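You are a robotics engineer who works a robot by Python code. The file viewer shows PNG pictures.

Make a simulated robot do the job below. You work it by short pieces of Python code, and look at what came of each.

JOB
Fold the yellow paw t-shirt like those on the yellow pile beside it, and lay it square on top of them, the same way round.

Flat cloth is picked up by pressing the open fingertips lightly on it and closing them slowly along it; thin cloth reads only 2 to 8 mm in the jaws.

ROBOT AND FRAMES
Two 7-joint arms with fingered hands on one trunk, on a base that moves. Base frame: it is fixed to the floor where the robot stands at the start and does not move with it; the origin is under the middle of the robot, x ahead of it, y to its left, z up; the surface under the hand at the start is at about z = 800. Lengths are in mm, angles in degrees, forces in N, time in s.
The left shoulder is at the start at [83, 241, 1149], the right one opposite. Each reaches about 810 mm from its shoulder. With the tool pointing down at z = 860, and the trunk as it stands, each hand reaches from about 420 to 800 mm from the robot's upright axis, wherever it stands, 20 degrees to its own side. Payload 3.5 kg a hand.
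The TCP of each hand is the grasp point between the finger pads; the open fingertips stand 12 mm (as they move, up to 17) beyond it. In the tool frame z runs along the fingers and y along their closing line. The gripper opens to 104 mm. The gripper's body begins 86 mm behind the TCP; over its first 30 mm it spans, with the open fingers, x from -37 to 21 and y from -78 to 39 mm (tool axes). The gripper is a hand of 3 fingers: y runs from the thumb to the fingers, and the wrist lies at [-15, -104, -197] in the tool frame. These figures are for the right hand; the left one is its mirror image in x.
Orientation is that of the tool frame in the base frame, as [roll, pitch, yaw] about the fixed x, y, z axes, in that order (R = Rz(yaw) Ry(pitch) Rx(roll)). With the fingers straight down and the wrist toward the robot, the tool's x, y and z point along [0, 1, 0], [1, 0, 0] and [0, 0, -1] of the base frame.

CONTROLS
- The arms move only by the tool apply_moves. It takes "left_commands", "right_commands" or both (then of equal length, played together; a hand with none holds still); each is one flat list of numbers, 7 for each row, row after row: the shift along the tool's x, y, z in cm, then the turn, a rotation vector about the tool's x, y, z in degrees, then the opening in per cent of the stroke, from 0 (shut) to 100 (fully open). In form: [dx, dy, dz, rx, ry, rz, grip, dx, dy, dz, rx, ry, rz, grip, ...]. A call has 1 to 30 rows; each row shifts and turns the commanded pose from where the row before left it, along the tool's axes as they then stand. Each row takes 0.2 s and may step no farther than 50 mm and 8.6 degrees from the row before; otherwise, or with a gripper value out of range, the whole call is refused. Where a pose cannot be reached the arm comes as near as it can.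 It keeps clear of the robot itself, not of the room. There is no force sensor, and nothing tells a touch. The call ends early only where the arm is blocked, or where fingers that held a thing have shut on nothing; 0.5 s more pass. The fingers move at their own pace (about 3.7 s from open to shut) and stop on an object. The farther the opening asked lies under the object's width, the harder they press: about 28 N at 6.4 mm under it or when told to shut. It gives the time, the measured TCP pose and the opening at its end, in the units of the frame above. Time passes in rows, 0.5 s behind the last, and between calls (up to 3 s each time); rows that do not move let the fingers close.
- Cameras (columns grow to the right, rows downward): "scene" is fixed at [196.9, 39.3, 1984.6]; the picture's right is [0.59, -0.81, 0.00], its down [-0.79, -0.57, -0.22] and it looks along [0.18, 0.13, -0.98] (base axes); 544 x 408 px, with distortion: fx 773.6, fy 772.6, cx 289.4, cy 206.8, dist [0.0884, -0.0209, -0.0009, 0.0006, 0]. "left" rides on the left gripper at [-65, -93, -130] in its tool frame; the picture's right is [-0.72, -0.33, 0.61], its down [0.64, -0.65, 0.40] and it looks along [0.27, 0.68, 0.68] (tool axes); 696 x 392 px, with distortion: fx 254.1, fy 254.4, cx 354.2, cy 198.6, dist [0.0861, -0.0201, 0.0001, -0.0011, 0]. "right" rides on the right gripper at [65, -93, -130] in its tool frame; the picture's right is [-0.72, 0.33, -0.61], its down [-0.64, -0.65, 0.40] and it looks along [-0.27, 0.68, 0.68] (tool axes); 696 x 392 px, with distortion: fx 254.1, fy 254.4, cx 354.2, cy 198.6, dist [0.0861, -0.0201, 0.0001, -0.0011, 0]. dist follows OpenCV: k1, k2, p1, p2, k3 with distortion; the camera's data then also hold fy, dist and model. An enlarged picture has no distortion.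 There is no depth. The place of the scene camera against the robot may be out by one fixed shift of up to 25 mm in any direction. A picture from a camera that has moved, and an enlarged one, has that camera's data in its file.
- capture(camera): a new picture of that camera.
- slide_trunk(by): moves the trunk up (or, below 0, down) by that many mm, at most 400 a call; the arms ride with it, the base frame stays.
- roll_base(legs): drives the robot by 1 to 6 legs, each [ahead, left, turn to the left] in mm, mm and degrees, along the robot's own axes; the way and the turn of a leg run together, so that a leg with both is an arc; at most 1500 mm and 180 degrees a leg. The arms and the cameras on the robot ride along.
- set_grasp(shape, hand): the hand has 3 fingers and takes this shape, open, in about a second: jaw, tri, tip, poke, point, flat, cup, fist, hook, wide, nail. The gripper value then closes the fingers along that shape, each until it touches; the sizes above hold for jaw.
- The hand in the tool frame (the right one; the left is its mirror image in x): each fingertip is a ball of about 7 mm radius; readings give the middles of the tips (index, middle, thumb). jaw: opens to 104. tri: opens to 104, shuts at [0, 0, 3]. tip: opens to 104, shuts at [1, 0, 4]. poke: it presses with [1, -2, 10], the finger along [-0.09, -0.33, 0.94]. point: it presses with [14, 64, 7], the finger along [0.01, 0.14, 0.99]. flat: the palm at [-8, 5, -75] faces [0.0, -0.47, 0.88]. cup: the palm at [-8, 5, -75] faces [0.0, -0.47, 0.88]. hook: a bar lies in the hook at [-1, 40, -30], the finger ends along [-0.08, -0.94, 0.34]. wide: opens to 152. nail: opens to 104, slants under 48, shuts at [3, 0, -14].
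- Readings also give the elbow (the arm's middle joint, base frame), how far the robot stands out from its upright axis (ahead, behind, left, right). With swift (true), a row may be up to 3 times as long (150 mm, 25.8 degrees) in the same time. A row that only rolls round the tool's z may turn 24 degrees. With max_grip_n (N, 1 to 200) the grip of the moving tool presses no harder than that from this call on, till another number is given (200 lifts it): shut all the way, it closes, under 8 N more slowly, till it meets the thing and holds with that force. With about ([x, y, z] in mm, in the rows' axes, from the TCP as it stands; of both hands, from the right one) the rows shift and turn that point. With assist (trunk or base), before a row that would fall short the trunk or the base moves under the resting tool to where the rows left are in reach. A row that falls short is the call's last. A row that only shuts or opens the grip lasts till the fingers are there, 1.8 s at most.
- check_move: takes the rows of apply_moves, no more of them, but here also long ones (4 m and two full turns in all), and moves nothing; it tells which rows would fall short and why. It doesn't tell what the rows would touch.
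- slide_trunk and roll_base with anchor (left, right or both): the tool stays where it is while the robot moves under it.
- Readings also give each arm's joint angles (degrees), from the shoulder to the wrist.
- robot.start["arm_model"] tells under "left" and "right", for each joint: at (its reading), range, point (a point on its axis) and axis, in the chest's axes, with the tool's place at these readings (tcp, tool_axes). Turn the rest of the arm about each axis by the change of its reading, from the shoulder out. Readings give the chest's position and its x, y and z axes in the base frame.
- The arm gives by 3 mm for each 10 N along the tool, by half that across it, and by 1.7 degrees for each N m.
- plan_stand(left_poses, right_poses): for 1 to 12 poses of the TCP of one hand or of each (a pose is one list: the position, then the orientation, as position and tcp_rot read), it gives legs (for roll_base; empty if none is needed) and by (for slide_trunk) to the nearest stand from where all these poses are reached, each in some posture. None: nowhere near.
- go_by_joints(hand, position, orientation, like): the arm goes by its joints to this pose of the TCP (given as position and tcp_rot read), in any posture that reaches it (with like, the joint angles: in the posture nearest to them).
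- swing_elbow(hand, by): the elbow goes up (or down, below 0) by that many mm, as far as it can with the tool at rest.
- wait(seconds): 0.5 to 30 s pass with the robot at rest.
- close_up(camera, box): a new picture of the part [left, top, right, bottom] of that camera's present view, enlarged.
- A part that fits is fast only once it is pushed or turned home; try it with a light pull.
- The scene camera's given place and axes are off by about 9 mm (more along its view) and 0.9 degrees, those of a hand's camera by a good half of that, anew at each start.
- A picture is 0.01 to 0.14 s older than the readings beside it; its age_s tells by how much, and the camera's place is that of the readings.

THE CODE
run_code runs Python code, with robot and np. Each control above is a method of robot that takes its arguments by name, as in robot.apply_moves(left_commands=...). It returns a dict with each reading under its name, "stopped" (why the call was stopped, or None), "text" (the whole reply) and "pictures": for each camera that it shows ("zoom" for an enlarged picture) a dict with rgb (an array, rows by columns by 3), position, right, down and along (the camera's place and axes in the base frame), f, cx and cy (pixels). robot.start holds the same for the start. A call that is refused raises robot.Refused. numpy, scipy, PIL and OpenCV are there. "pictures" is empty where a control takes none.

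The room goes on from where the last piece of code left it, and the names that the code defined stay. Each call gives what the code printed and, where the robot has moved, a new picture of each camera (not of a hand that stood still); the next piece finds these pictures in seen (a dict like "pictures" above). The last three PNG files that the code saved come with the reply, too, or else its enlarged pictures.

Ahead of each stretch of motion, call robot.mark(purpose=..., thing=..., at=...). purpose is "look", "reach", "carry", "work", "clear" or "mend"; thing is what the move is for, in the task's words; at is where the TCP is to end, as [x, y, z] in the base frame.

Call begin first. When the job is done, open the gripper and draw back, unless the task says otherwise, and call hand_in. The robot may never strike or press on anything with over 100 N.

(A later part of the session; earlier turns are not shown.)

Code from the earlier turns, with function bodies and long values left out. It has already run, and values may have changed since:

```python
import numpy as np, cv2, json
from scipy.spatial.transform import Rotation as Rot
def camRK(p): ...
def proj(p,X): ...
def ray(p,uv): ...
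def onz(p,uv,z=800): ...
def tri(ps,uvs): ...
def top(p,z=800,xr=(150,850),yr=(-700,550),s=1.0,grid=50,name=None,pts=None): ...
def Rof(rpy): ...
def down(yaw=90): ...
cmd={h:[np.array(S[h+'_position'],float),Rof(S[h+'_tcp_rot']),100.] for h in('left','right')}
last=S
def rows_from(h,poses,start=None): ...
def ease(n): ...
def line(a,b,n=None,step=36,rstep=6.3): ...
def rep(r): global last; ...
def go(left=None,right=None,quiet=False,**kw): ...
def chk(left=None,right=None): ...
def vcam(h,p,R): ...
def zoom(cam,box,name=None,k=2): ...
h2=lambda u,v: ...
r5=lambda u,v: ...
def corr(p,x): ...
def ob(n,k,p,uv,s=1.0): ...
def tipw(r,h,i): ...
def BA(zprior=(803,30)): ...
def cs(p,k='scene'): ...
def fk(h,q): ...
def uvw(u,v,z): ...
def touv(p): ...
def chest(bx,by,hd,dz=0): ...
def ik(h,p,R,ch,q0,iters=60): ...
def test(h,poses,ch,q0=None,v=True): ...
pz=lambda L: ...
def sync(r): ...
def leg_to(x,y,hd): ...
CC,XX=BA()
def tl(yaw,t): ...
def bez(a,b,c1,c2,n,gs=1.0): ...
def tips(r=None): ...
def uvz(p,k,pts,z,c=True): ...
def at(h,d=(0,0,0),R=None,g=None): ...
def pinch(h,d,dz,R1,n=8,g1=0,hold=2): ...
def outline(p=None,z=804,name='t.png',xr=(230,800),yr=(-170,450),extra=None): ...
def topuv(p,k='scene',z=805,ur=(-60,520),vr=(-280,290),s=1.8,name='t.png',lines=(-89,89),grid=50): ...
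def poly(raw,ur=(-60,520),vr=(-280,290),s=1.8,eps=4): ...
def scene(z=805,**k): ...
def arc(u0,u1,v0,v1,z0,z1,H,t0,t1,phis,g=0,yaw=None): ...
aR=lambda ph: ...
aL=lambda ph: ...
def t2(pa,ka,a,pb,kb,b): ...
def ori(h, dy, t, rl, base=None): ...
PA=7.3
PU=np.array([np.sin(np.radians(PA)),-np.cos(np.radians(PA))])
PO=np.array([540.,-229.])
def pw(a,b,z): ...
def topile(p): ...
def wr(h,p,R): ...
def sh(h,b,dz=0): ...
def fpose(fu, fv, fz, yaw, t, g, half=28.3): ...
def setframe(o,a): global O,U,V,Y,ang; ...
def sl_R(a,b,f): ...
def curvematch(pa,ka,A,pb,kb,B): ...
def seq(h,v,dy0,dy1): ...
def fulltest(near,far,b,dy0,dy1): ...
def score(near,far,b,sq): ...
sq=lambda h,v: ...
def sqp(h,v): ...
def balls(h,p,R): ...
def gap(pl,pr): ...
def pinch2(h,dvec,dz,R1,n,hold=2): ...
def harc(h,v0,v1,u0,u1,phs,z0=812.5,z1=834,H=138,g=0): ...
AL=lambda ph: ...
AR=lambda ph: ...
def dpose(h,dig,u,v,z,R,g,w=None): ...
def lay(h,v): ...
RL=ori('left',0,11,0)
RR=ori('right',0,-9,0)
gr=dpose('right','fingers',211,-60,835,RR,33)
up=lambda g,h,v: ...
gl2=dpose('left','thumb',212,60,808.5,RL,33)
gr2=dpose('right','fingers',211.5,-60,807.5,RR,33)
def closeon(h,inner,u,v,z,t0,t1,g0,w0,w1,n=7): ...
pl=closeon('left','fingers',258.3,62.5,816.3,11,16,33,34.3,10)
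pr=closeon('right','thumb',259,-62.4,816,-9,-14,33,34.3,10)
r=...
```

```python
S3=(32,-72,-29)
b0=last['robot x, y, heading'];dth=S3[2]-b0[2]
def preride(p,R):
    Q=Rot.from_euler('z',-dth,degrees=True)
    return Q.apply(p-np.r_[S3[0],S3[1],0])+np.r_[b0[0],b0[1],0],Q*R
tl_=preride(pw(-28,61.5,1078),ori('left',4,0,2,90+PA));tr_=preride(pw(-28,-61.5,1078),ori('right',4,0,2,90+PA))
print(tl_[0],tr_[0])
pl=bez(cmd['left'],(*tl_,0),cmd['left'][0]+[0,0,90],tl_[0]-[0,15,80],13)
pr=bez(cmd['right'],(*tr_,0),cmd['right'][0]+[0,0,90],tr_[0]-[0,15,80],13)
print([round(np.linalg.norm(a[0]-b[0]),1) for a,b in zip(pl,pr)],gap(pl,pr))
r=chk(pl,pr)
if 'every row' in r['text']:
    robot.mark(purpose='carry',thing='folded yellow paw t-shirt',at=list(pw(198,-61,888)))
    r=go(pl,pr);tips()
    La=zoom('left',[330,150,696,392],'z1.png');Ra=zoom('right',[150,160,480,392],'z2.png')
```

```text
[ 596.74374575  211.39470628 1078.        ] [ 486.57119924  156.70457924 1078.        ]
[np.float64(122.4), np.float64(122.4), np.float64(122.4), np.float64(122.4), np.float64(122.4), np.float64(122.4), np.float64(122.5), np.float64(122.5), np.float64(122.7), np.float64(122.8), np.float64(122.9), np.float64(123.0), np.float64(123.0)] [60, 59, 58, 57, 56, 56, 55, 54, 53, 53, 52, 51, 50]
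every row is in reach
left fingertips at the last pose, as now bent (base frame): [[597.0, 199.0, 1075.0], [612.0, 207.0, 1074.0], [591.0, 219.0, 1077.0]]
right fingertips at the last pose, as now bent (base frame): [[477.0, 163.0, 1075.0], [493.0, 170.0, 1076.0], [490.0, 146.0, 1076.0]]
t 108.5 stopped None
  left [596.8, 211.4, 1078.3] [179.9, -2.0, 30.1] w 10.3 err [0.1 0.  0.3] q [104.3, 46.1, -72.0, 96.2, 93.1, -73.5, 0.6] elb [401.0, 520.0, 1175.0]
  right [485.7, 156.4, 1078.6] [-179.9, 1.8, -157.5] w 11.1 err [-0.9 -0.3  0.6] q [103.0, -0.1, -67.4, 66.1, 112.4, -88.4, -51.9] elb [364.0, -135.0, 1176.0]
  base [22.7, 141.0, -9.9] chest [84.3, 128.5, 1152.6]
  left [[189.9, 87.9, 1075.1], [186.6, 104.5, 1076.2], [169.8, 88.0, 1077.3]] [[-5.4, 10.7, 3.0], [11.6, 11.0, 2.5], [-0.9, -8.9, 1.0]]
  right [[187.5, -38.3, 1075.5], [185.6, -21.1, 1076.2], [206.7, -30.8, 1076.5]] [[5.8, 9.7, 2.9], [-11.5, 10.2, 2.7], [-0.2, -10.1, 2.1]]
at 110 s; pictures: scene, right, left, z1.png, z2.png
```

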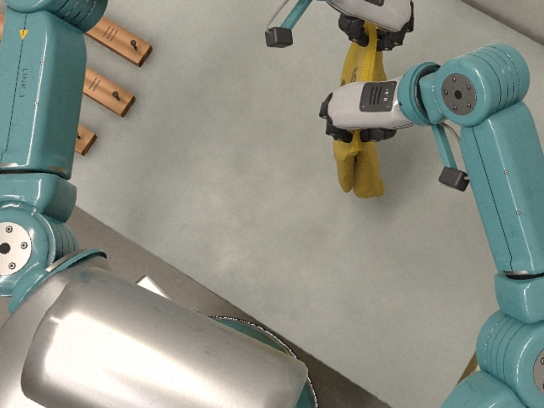

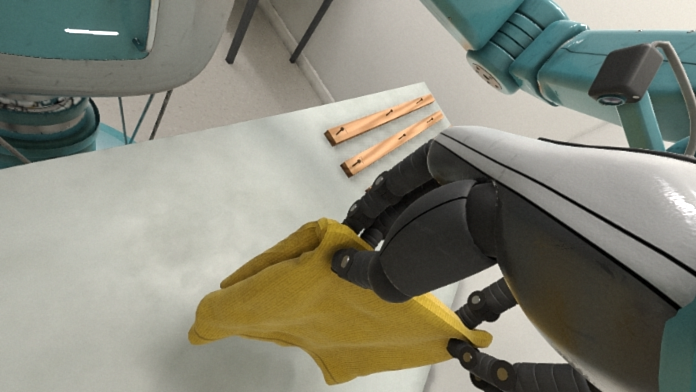

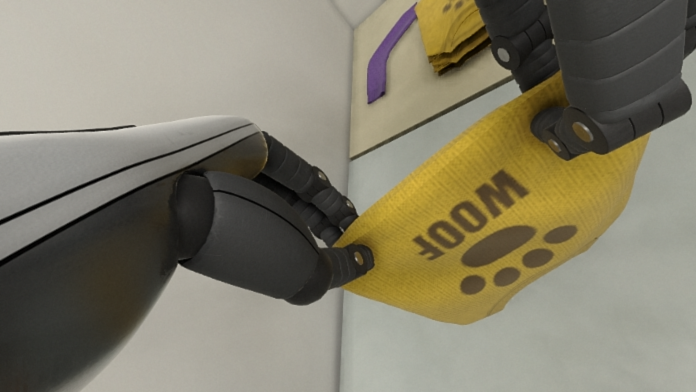

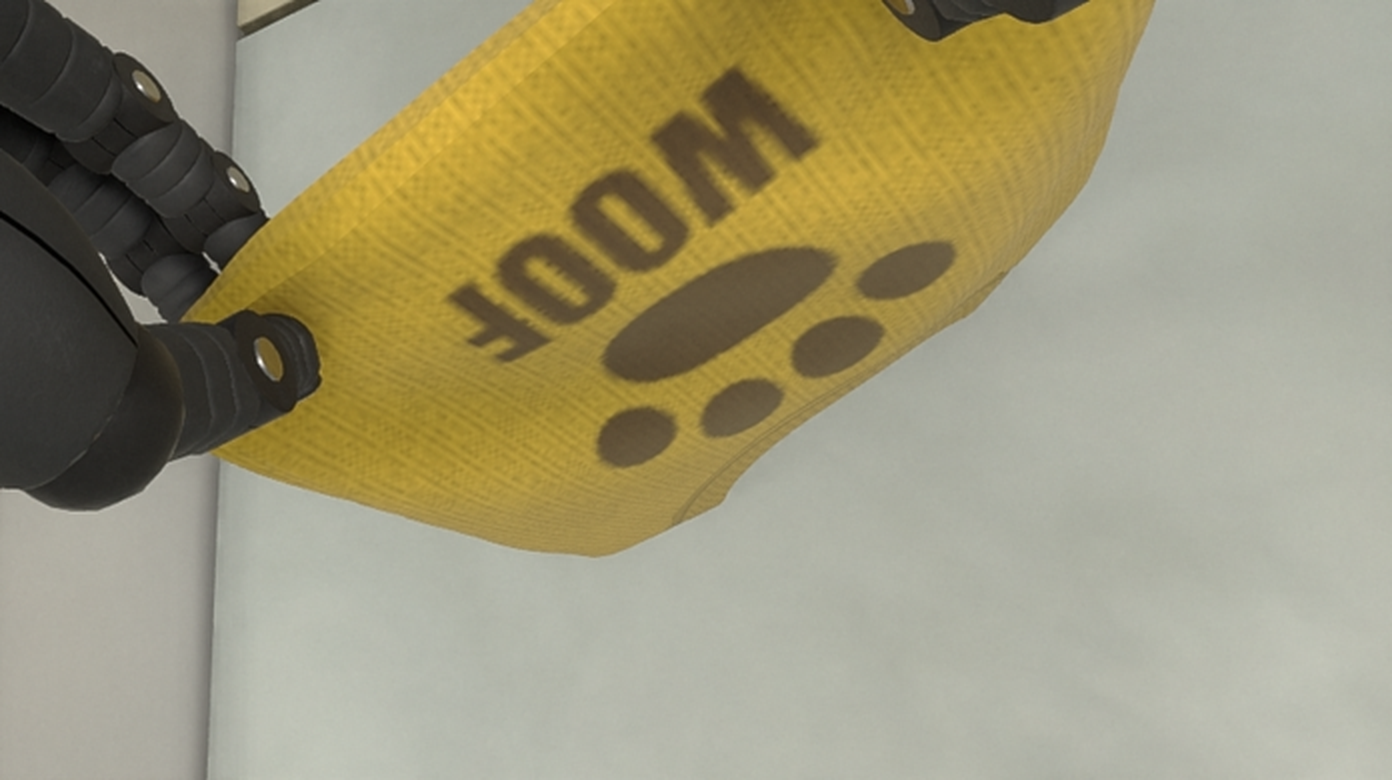

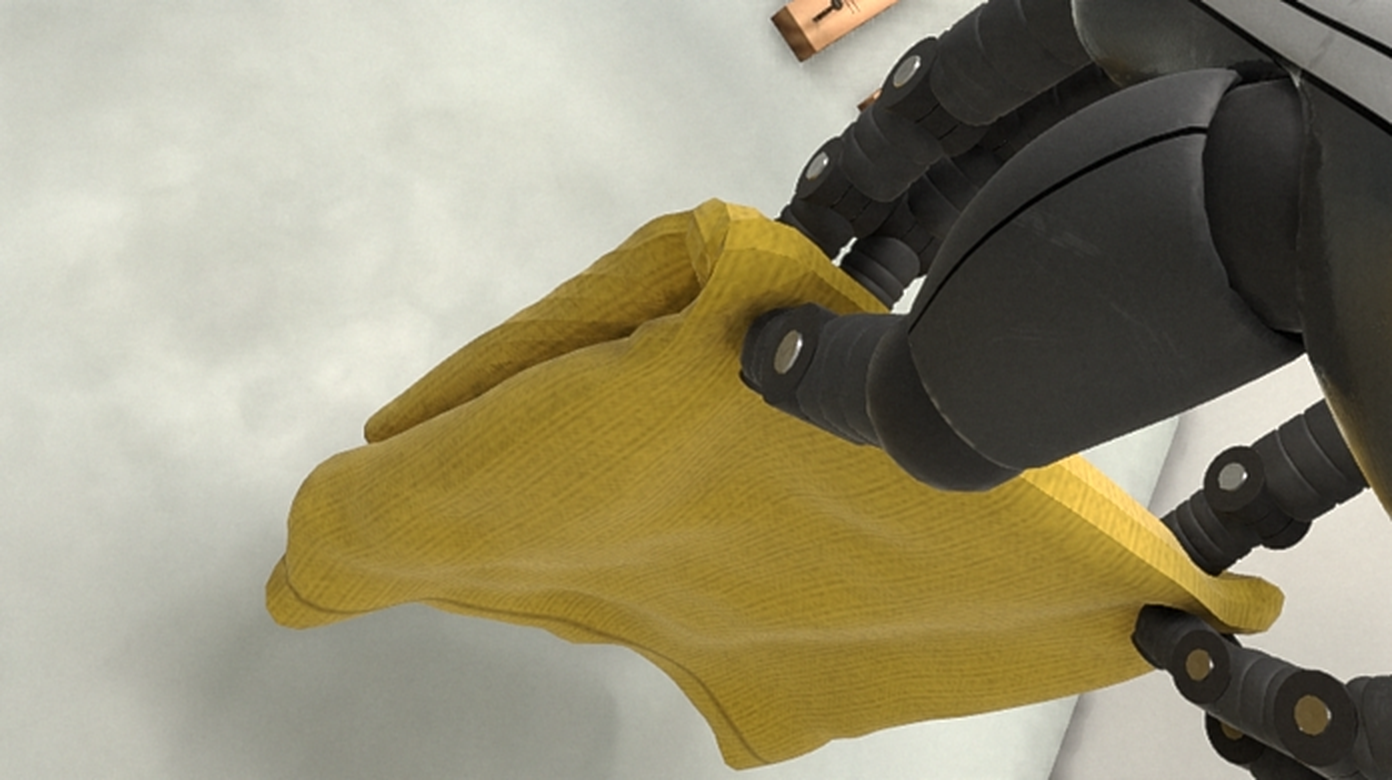

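```python
Ca=zoom('scene',[290,10,440,210],'z1.png')
print(onz(cs(Ra,'right'),[h2(280,620),h2(370,440),h2(735,768)],880).round(),onz(cs(La,'left'),[h2(600,556),h2(725,502),h2(968,316),h2(1092,180)],885).round())
```

```text
[[499.  97. 880.]
 [469. 141. 880.]
 [642. 184. 880.]] [[608. 239. 885.]
 [568. 222. 885.]
 [496. 172. 885.]
 [460. 138. 885.]]
at 110 s; pictures: z1.png
```

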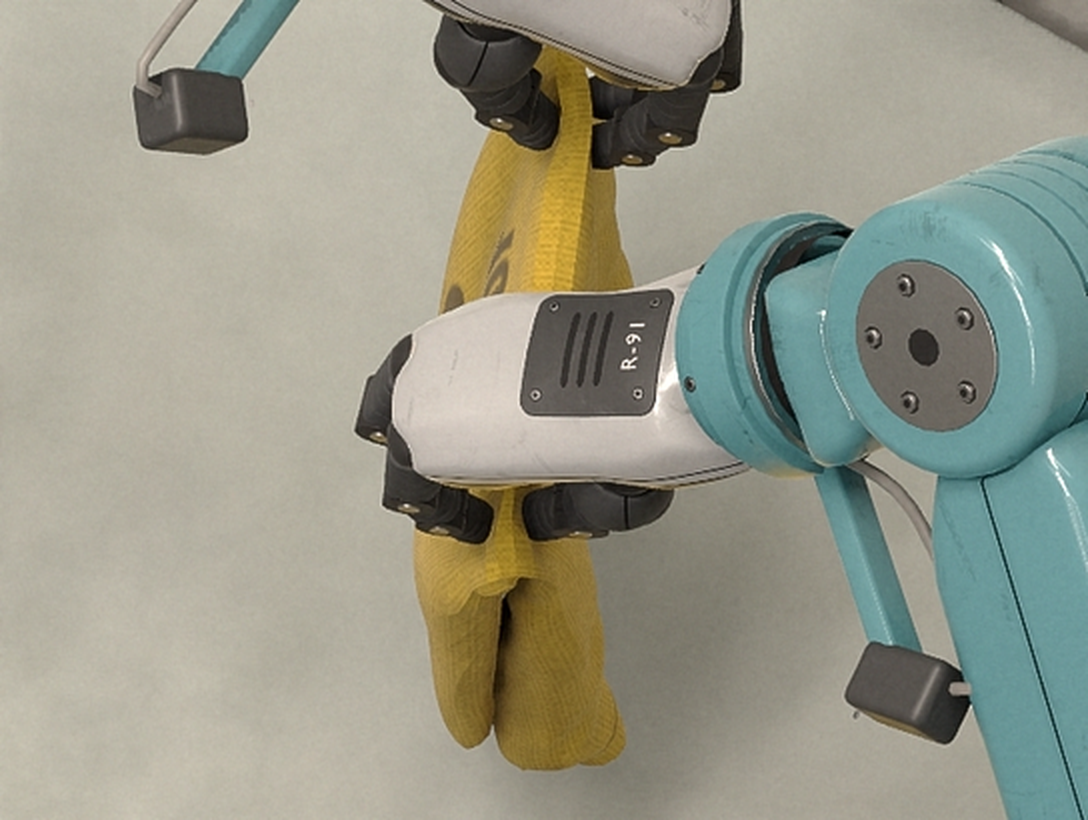

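```python
mid=(np.array(last['left_position'])+np.array(last['right_position']))/2
dv=(np.array(last['left_position'])-np.array(last['right_position']))[:2];dv/=np.linalg.norm(dv);du=np.array([dv[1],-dv[0]])
def rel(X): return np.array([(X[:2]-mid[:2])@du,(X[:2]-mid[:2])@dv,X[2]-mid[2]]).round(1)
for a,b in[((275,615),(615,758)),((300,628),(625,735)),((370,440),(472,746)),((295,500),(560,768)),((712,200),(470,605))]:
    X,e=tri([cs(Ra,'right'),cs(Ca)],[h2(*a),h2(*b)]);print(rel(X),round(e[0],1))
for zz in(870,880,890): print(zz,[rel(x).tolist() for x in onz(cs(Ra,'right'),[h2(280,620),h2(425,603),h2(580,643),h2(735,768)],zz)])
for zz in(880,895): print(zz,[rel(x).tolist() for x in onz(cs(La,'left'),[h2(600,556),h2(725,502),h2(968,316),h2(1092,180)],zz)])
```

```text
[  58.1  -77.4 -208.9] 0.4
[  59.5  -71.5 -196.6] 0.5
[   6.6  -83.5 -199.9] 0.2
[  36.7  -96.4 -163.7] 0.7
[ -6.4 -89.4  -0.5] 2.1
870 [[58.5, -75.0, -208.4], [38.9, -38.4, -208.4], [29.5, 18.5, -208.4], [43.2, 97.5, -208.4]]
880 [[59.4, -76.8, -198.4], [40.4, -41.3, -198.4], [31.3, 13.9, -198.4], [44.5, 90.5, -198.4]]
890 [[60.2, -78.6, -188.4], [41.8, -44.2, -188.4], [33.0, 9.3, -188.4], [45.8, 83.6, -188.4]]
880 [[-18.4, 85.7, -198.4], [-21.3, 41.3, -198.4], [-8.2, -46.4, -198.4], [7.0, -94.3, -198.4]]
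895 [[-21.4, 81.2, -183.4], [-24.3, 38.9, -183.4], [-11.7, -44.7, -183.4], [2.7, -90.2, -183.4]]
at 110 s; pictures: none, as the robot has not moved
```

```python
pl=line(cmd['left'],at('left',(0,0,-30)),3);pr=line(cmd['right'],at('right',(0,0,-30)),3)
robot.mark(purpose='carry',thing='folded yellow paw t-shirt',at=list(pw(-28,-61,1048)))
r=go(pl,pr,quiet=True)
lg=leg_to(26,-66,-29);print(lg)
r=robot.roll_base(legs=[lg]);sync(r);rep(r)
print(topile(np.array(r['left_position'])),topile(np.array(r['right_position'])))
La=zoom('left',[330,0,696,392],'z1.png');Ra=zoom('right',[0,100,480,392],'z2.png')
```

```text
[72.4074926175359, -195.08450752413248, -19.1]
t 113.1 stopped None
  left [592.6, -186.2, 1048.0] [179.9, -2.0, 10.9] w 10.3 err [0. 0. 0.] q [100.8, 47.4, -72.8, 98.5, 90.5, -70.3, 0.9] elb [509.0, 175.0, 1161.0]
  right [470.0, -201.8, 1047.9] [-179.8, 1.9, -176.7] w 10.3 err [0. 0. 0.] q [99.4, 0.9, -68.6, 68.7, 110.2, -86.1, -52.4] elb [258.0, -443.0, 1156.0]
  base [23.2, -65.7, -29.1] chest [81.3, -95.8, 1152.6]
[[-35.76948373  57.61201293]] [[-35.87405144 -65.97645363]]
at 115 s; pictures: scene, right, left, z1.png, z2.png
```

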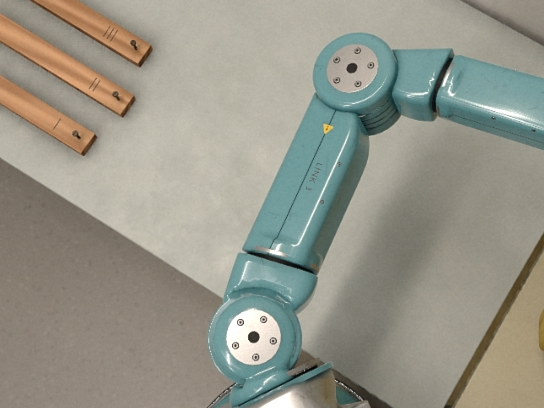

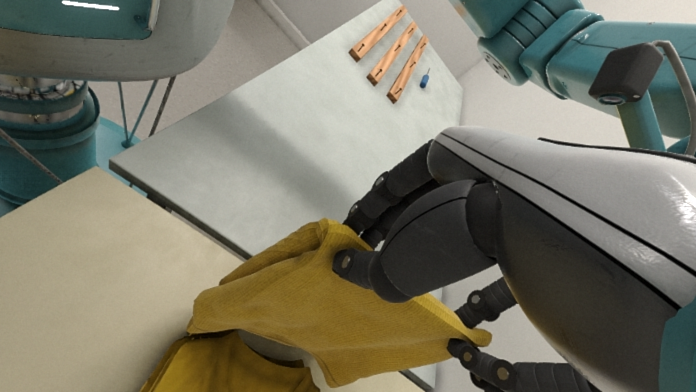

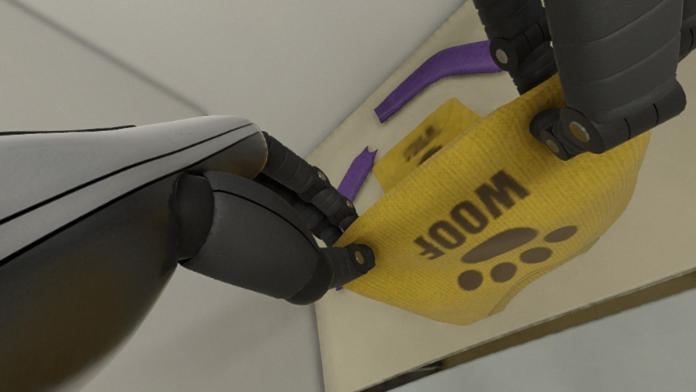

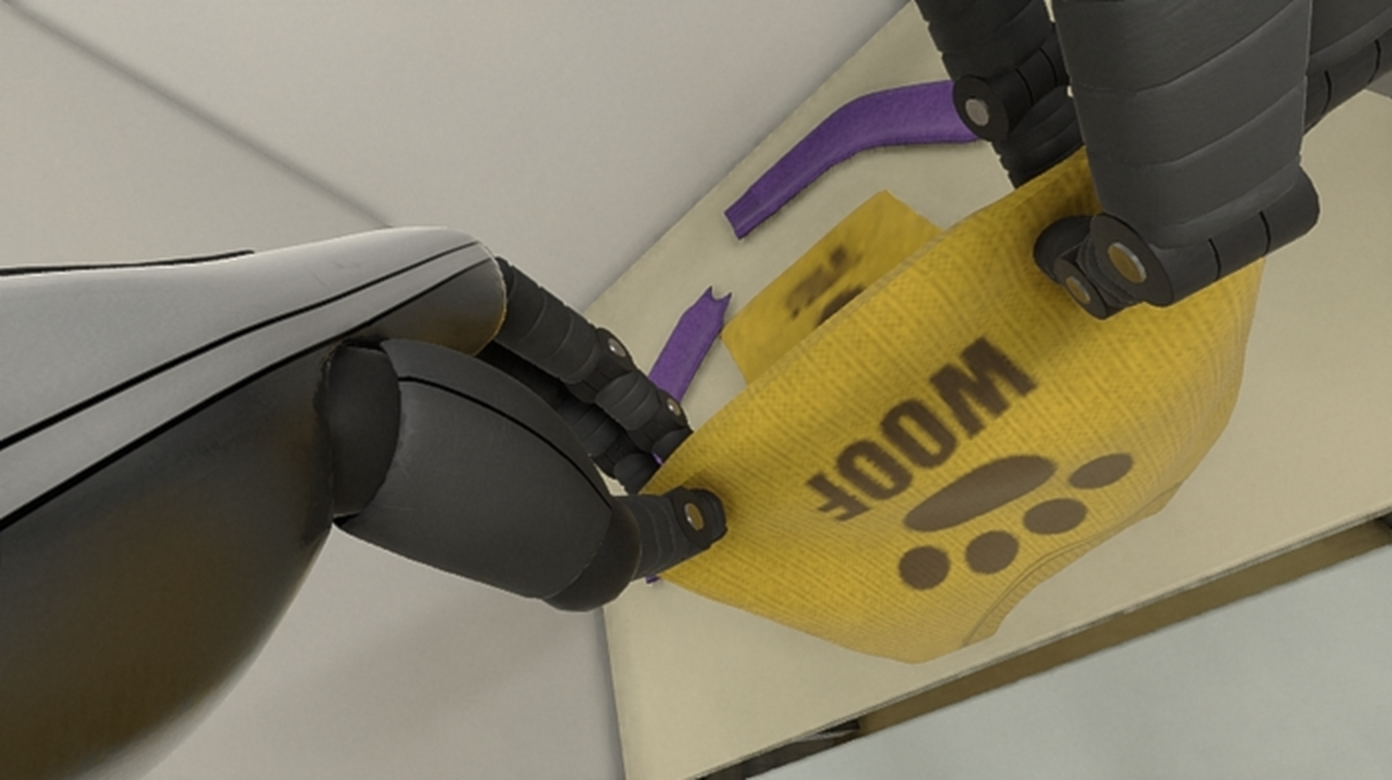

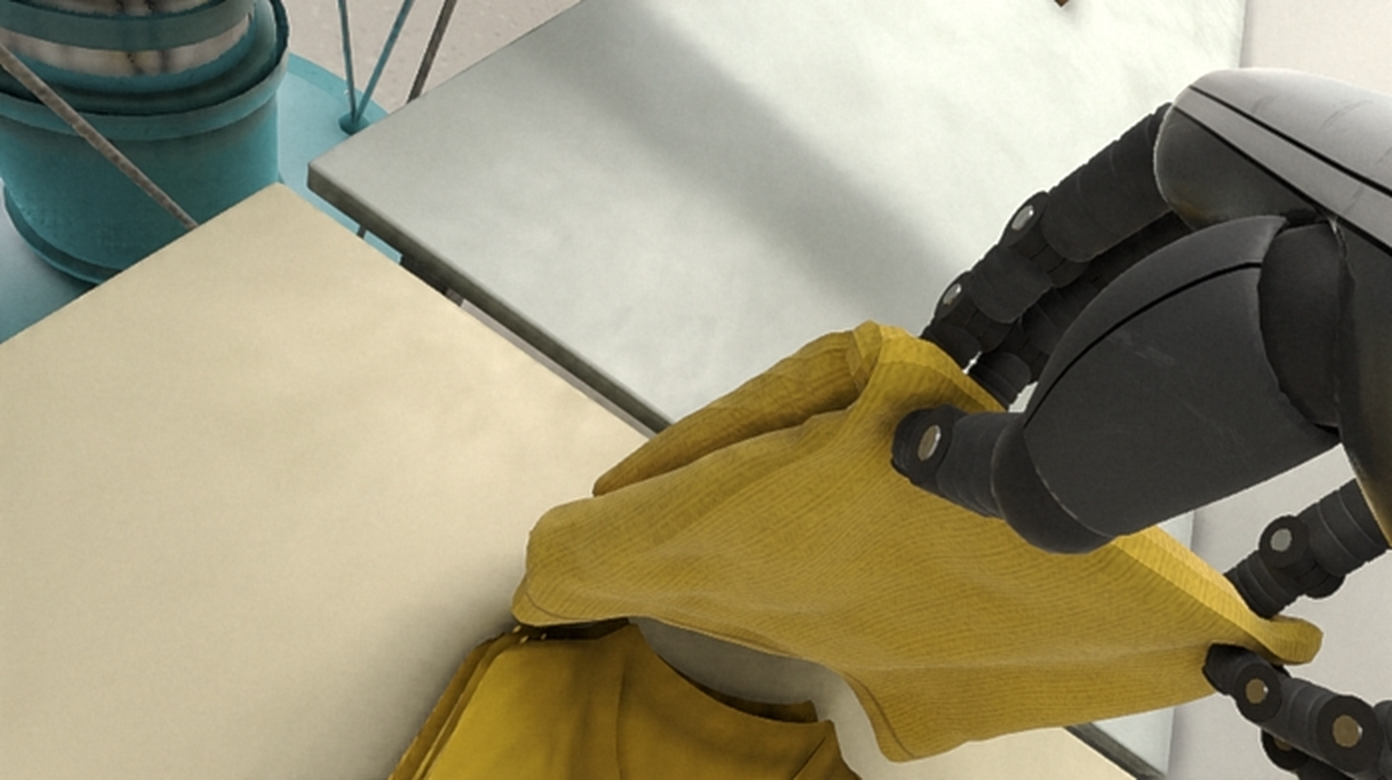

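```python
def pz_(p,k,pts,z): return topile(onz(cs(p,k),[h2(*a) for a in pts],z)).round(1).tolist()
print('R: near shoulder, near side',pz_(Ra,'right',[(508,648),(455,720),(425,778)],860),'collar tips',pz_(Ra,'right',[(640,627),(832,722)],855))
print('L: fold corners far, near',pz_(La,'left',[(722,338),(886,191),(745,378),(940,232),(800,262)],860))
for n,a in dict(sockT=(731,294),sockT2=(712,286),sock2=(738,238)).items(): print(n,onz(cs(La,'left'),h2(*a),808).round(1),XX[n].round(1))
print('hem ends',pz_(Ra,'right',[(520,615),(640,618),(905,760)],840))
def laypath(h,b0,b1):
    s=1 if h=='left' else -1
    K=np.array([[-36,1048],[-15,1047],[12,1046],[40,1042],[66,1030],[88,1010],[108,987],[127,963],[145,941],[161,922],[174,908],[184,899],[190,895]],float)
    out=[]
    for i,(a,z_) in enumerate(K[1:]):
        f=(a+36)/226
        out.append((pw(a,b0+(b1-b0)*min(1,f*3),z_),ori(h,4+8*f,-s*(10*np.sin(np.pi*min(1,f))*0.8+3*f),2+5*f,90+PA),0))
    return out
pl=laypath('left',57.6,61);pr=laypath('right',-66,-62)
ext=lambda P:[(P[-1][0]+np.r_[PU*18,-5],P[-1][1],0)]
print(gap(pl,pr));r=chk(pl+ext(pl),pr+ext(pr))
```

```text
R: near shoulder, near side [[23.9, -88.3], [46.8, -90.0], [62.3, -88.0]] collar tips [[0.5, -49.0], [0.9, 47.9]]
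L: fold corners far, near [[208.1, 86.6], [210.2, -82.4], [155.4, 85.2], [144.5, -83.8], [214.6, -2.3]]
sockT [[ 650.9 -522.4  808. ]] [ 643.8 -513.4  818. ]
sockT2 [[ 668.2 -552.   808. ]] [ 668.4 -549.9  812.1]
sock2 [[ 620.5 -588.9  808. ]] [ 622.8 -589.8  806.5]
hem ends [[11.6, -88.0], [-4.8, -46.5], [-0.6, 102.1]]
[48, 46, 44, 42, 41, 39, 37, 35, 33, 31, 30, 29]
every row is in reach
left fingertips at the last pose, as now bent (base frame): [[626.0, -440.0, 886.0], [641.0, -434.0, 888.0], [623.0, -420.0, 888.0]]
right fingertips at the last pose, as now bent (base frame): [[500.0, -434.0, 886.0], [517.0, -434.0, 889.0], [505.0, -453.0, 887.0]]
at 118 s; pictures: scene
```

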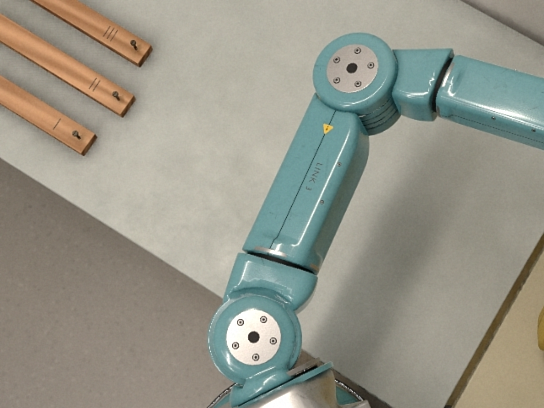

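```python
for p,q in zip(pl,pr):
    print(np.round(topile(p[0]),1), np.round(topile(q[0]),1), p[2], q[2])
print(seen.keys())
```

```text
[[-15.   58.5]] [[-15.  -64.9]] 0 0
[[12.  59.8]] [[ 12.  -63.5]] 0 0
[[40. 61.]] [[ 40. -62.]] 0 0
[[66. 61.]] [[ 66. -62.]] 0 0
[[88. 61.]] [[ 88. -62.]] 0 0
[[108.  61.]] [[108. -62.]] 0 0
[[127.  61.]] [[127. -62.]] 0 0
[[145.  61.]] [[145. -62.]] 0 0
[[161.  61.]] [[161. -62.]] 0 0
[[174.  61.]] [[174. -62.]] 0 0
[[184.  61.]] [[184. -62.]] 0 0
[[190.  61.]] [[190. -62.]] 0 0
dict_keys(['scene', 'right', 'left'])
at 118 s; pictures: none, as the robot has not moved
```

```python
robot.mark(purpose='carry',thing='folded yellow paw t-shirt',at=[float(x) for x in pw(200,-62,888)])
r=go(pl[:6],pr[:6])
```

```text
t 120.9 stopped None
  left [613.7, -329.0, 986.8] [-170.8, -5.3, 16.4] w 10.3 err [-0.5 -0.6 -0.2] q [100.7, 13.9, -80.5, 62.1, 79.5, -71.3, 2.5] elb [498.0, -0.0, 1158.0]
  right [491.6, -344.8, 986.7] [170.8, 4.9, 178.0] w 10.3 err [-0.6 -0.8 -0.3] q [89.0, 15.2, -63.5, 60.4, 112.2, -87.6, -74.0] elb [214.0, -506.1, 1105.0]
  base [23.1, -66.0, -29.1] chest [81.1, -96.1, 1152.9]
at 121 s; pictures: scene, right, left
```

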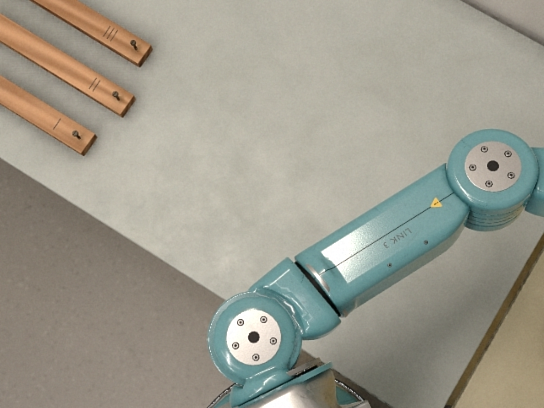

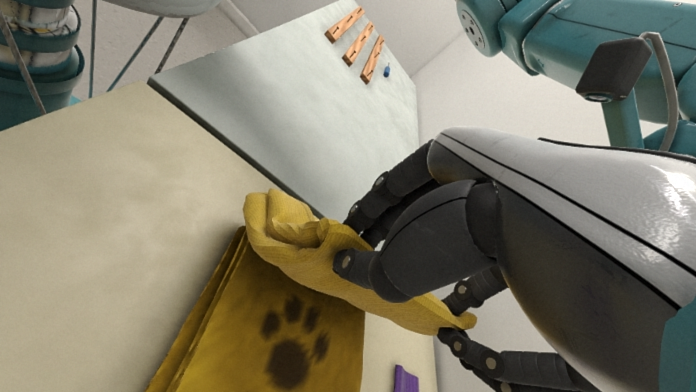

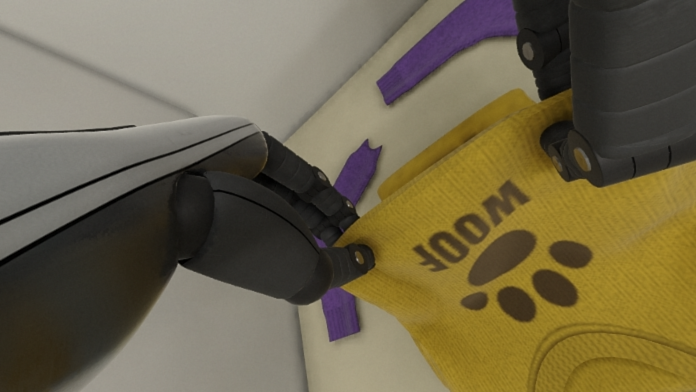

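```python
zr=zoom('right',[150,150,420,392],'zr.png')
zl=zoom('left',[380,200,696,392],'zl.png')
```

```text
at 124 s; pictures: zr.png, zl.png
```

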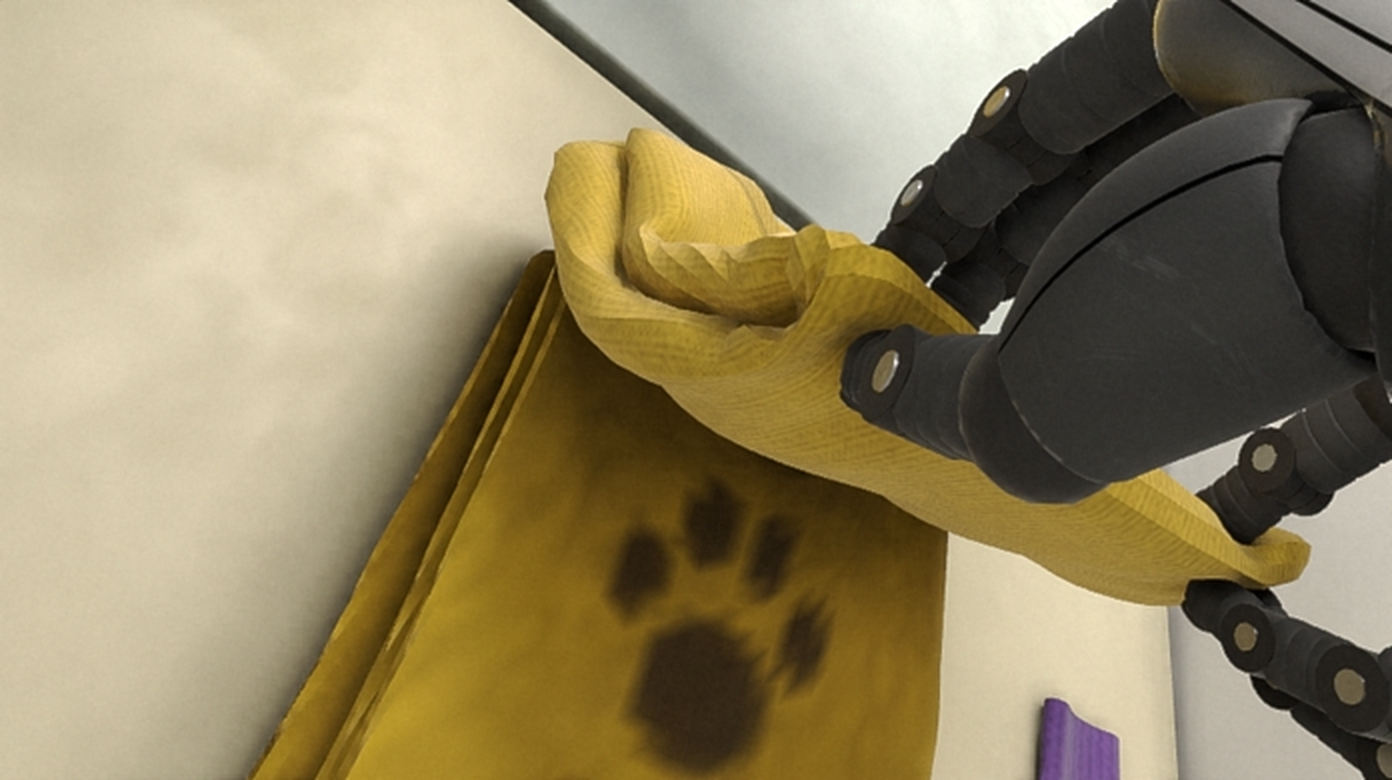

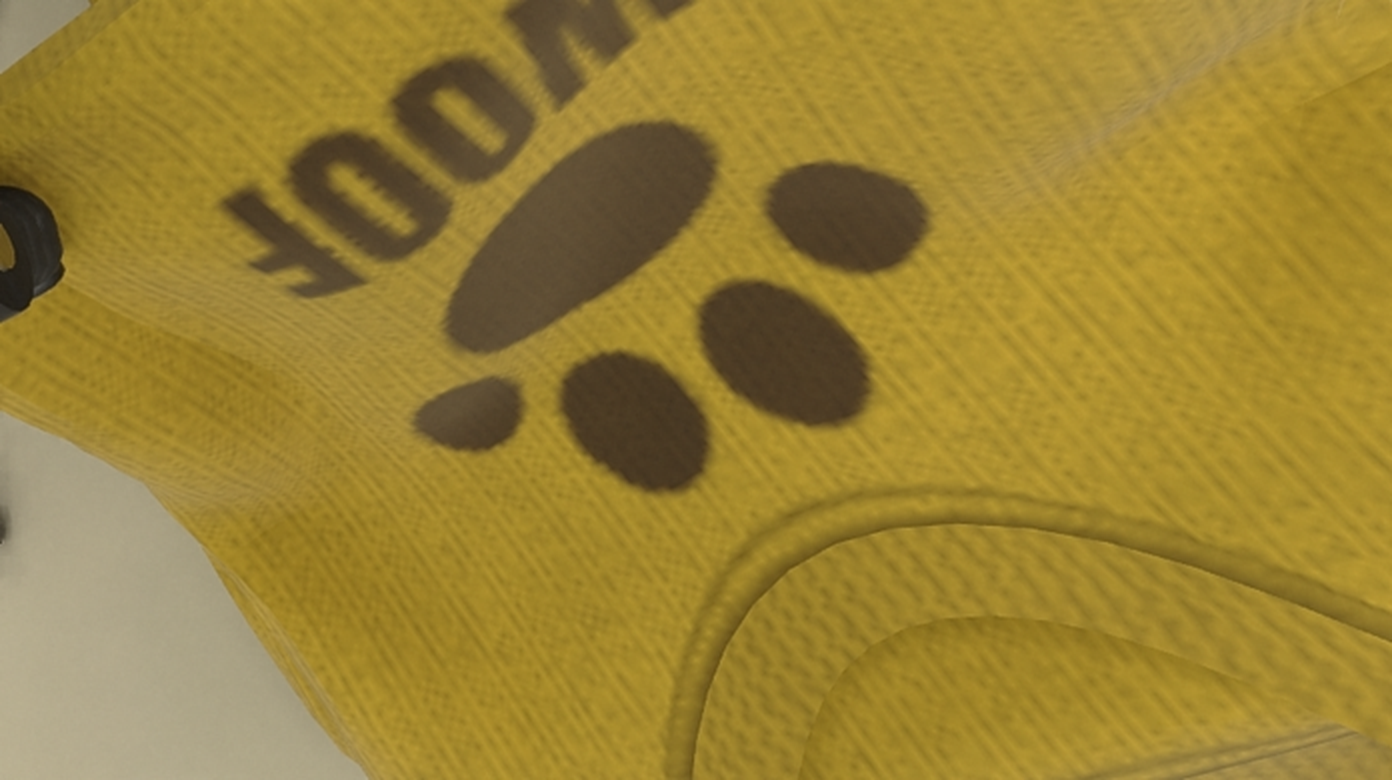

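```python
mid=dict(seen)
r=go(pl[6:],pr[6:])
```

```text
t 126.0 stopped None
  left [624.3, -410.1, 895.2] [-177.2, -7.1, 19.3] w 10.3 err [-0.3 -0.4  0.2] q [92.3, -2.8, -83.4, 36.8, 74.3, -53.6, -2.8] elb [454.0, -77.0, 1112.0]
  right [502.0, -425.8, 895.3] [177.2, 7.1, 175.2] w 10.1 err [-0.6 -0.5  0.3] q [84.0, 16.4, -65.2, 48.6, 104.6, -85.4, -88.9] elb [206.0, -508.0, 1079.0]
  base [23.2, -66.0, -29.1] chest [81.1, -96.2, 1152.7]
at 126 s; pictures: scene, right, left
```

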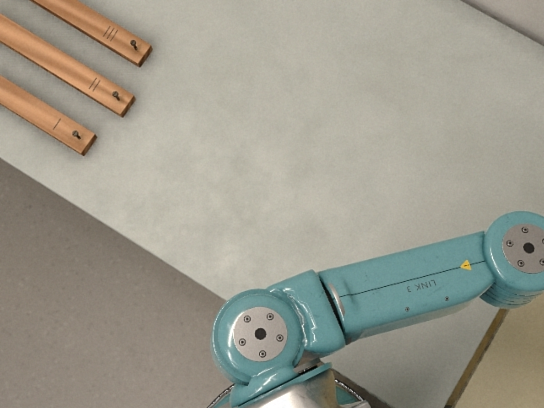

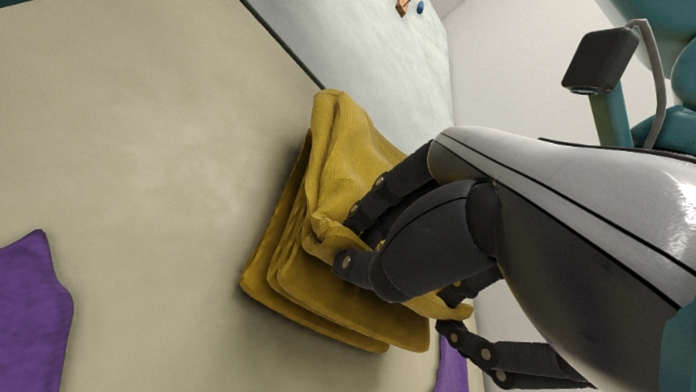

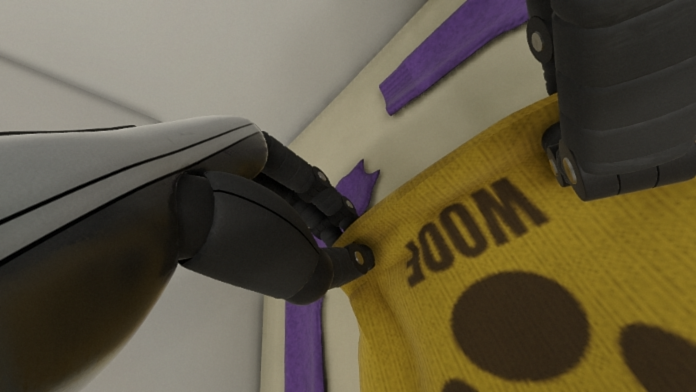

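```python
lay=dict(seen)
zr1=zoom('right',[220,70,420,250],'zr.png')
zr2=zoom('right',[220,190,490,392],'zr2.png')
zl1=zoom('left',[280,80,640,392],'zl.png')
print(zr1['position'],topile(zr1['position']),topile(zl1['position']),zl1['position'])
```

```text
[ 414.5 -518.3 1010.6] [[ 271.00845386 -161.24254381]] [[121.39468731 -36.1177227 ]] [ 519.6 -354.  1021.3]
at 126 s; pictures: zr.png, zr2.png, zl.png
```

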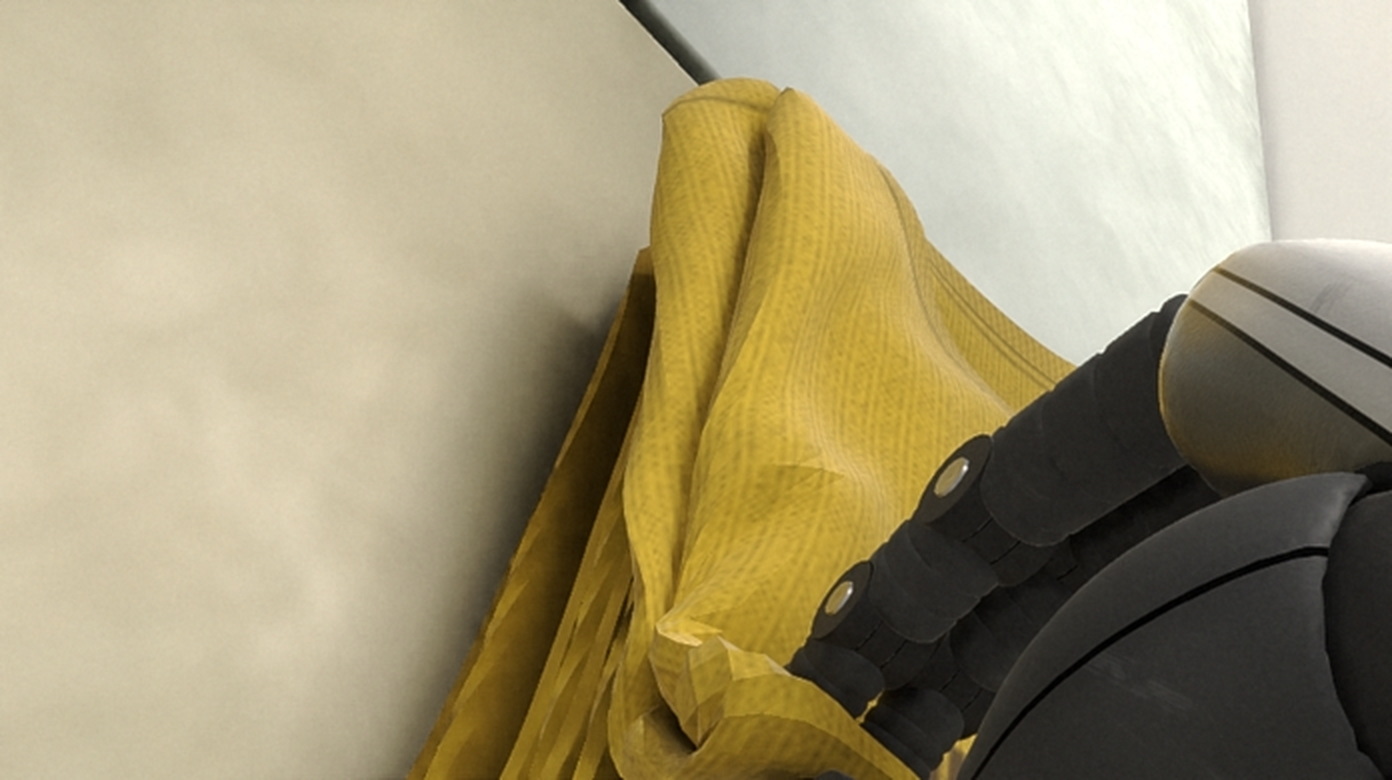

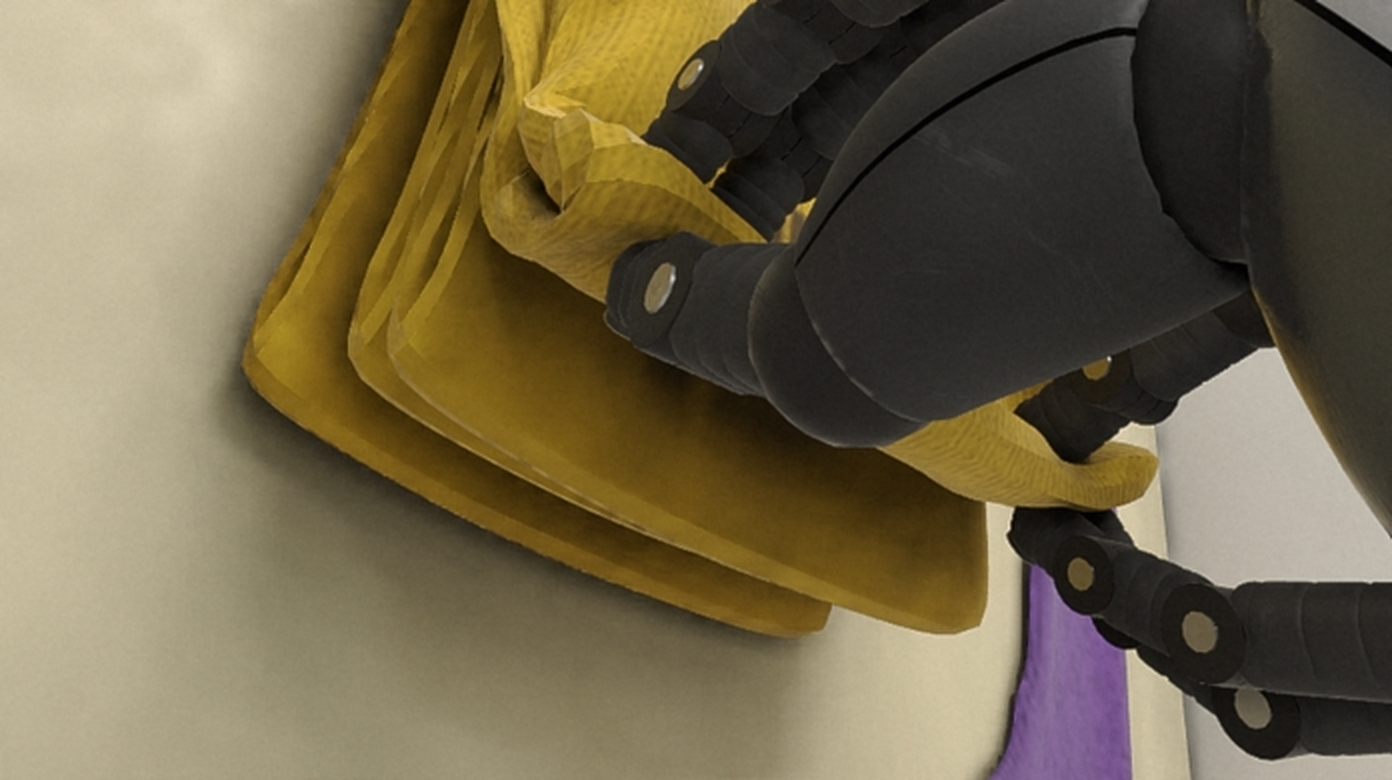

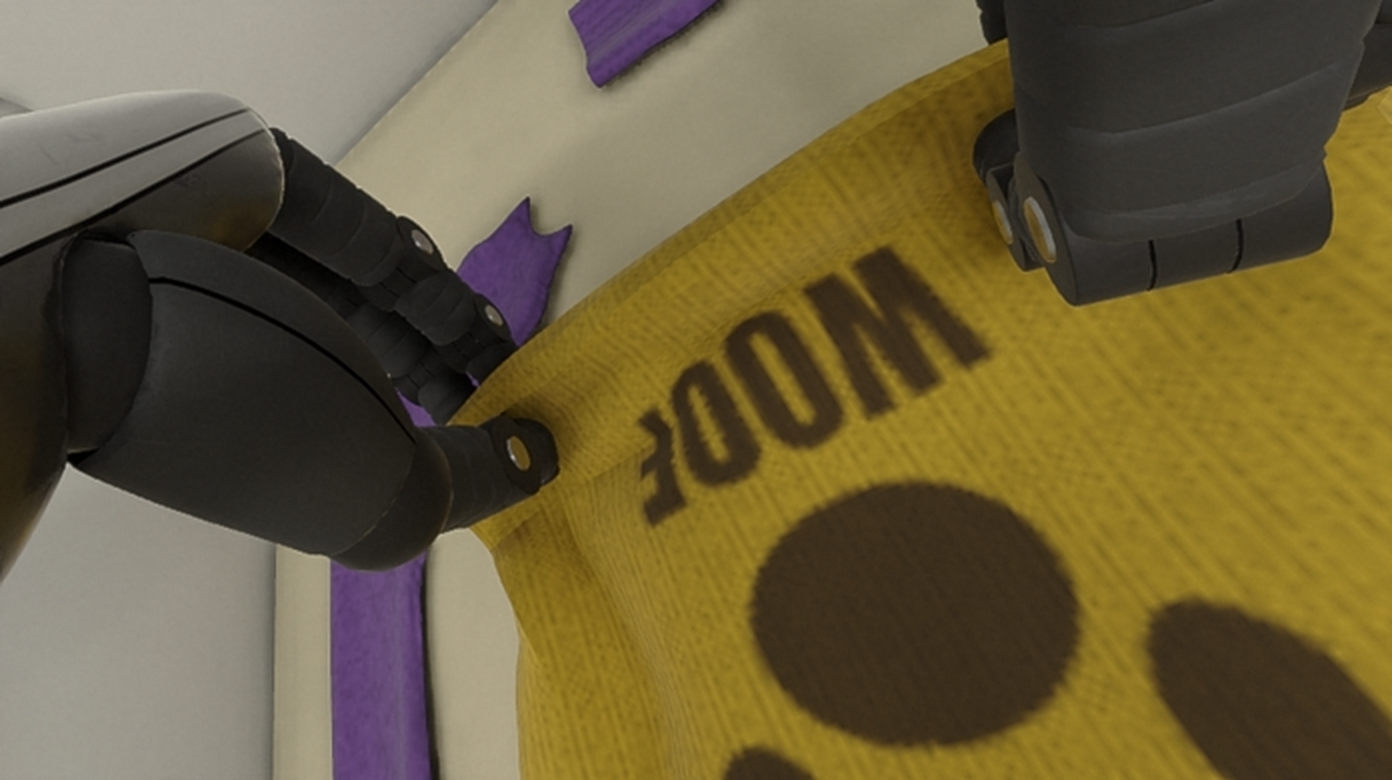

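```python
for z in (865,875,885,895,905):
    print(z,'hem corner',pz_(zr1,'right',[(665,115),(740,78)],z),'shoulder',pz_(zr1,'right',[(790,90),(880,165)],z),'edge',pz_(zr1,'right',[(652,250),(625,480),(612,740)],z))
print('pile bottom corner', pz_(zr1,'right',[(640,250)],815),pz_(zr1,'right',[(640,250)],808))
for z in (812,835,852,860):
    print(z,pz_(zr2,'right',[(245,365),(352,355),(392,350),(825,625),(980,625)],z))
for z in (865,875,885):
    print('far edge',z,pz_(zl1,'left',[(520,640),(520,770),(495,560)],z), 'paw',pz_(zl1,'left',[(915,612)],z))
setframe(PO,PA)
topuv(lay['left'],'left',880,(-40,260),(-150,150),3,'t.png')
topuv(lay['right'],'right',875,(-80,260),(-150,150),3,'t2.png')
```

```text
865 hem corner [[43.3, -116.5], [7.3, -103.6]] shoulder [[-7.3, -89.6], [-15.1, -55.5]] edge [[83.5, -106.9], [139.4, -94.6], [186.2, -81.0]]
875 hem corner [[58.9, -119.4], [25.4, -107.4]] shoulder [[11.8, -94.4], [4.5, -62.7]] edge [[96.4, -110.5], [148.4, -99.1], [192.0, -86.5]]
885 hem corner [[74.6, -122.4], [43.6, -111.3]] shoulder [[31.0, -99.3], [24.2, -69.9]] edge [[109.3, -114.2], [157.5, -103.6], [197.8, -91.9]]
895 hem corner [[90.3, -125.4], [61.7, -115.2]] shoulder [[50.2, -104.1], [43.9, -77.1]] edge [[122.2, -117.8], [166.5, -108.1], [203.6, -97.3]]
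905 hem corner [[105.9, -128.4], [79.9, -119.0]] shoulder [[69.3, -108.9], [63.6, -84.2]] edge [[135.0, -121.4], [175.5, -112.6], [209.4, -102.7]]
pile bottom corner [[22.6, -91.8]] [[13.7, -89.3]]
812 [[210.2, -90.1], [200.5, -70.5], [196.2, -62.5], [214.2, 85.5], [196.8, 162.8]]
835 [[217.2, -98.2], [208.6, -80.9], [204.8, -73.8], [220.7, 57.0], [205.4, 125.3]]
852 [[222.3, -104.1], [214.6, -88.5], [211.1, -82.1], [225.5, 36.0], [211.7, 97.6]]
860 [[224.8, -107.0], [217.4, -92.1], [214.1, -86.0], [227.8, 26.1], [214.6, 84.6]]
far edge 865 [[151.3, 97.7], [124.1, 106.4], [172.9, 100.7]] paw [[132.1, 4.3]]
far edge 875 [[149.6, 88.8], [124.2, 96.9], [169.7, 91.6]] paw [[131.7, 1.9]]
far edge 885 [[147.8, 79.9], [124.4, 87.4], [166.5, 82.5]] paw [[131.3, -0.6]]
at 126 s; pictures: t.png, t2.png
```

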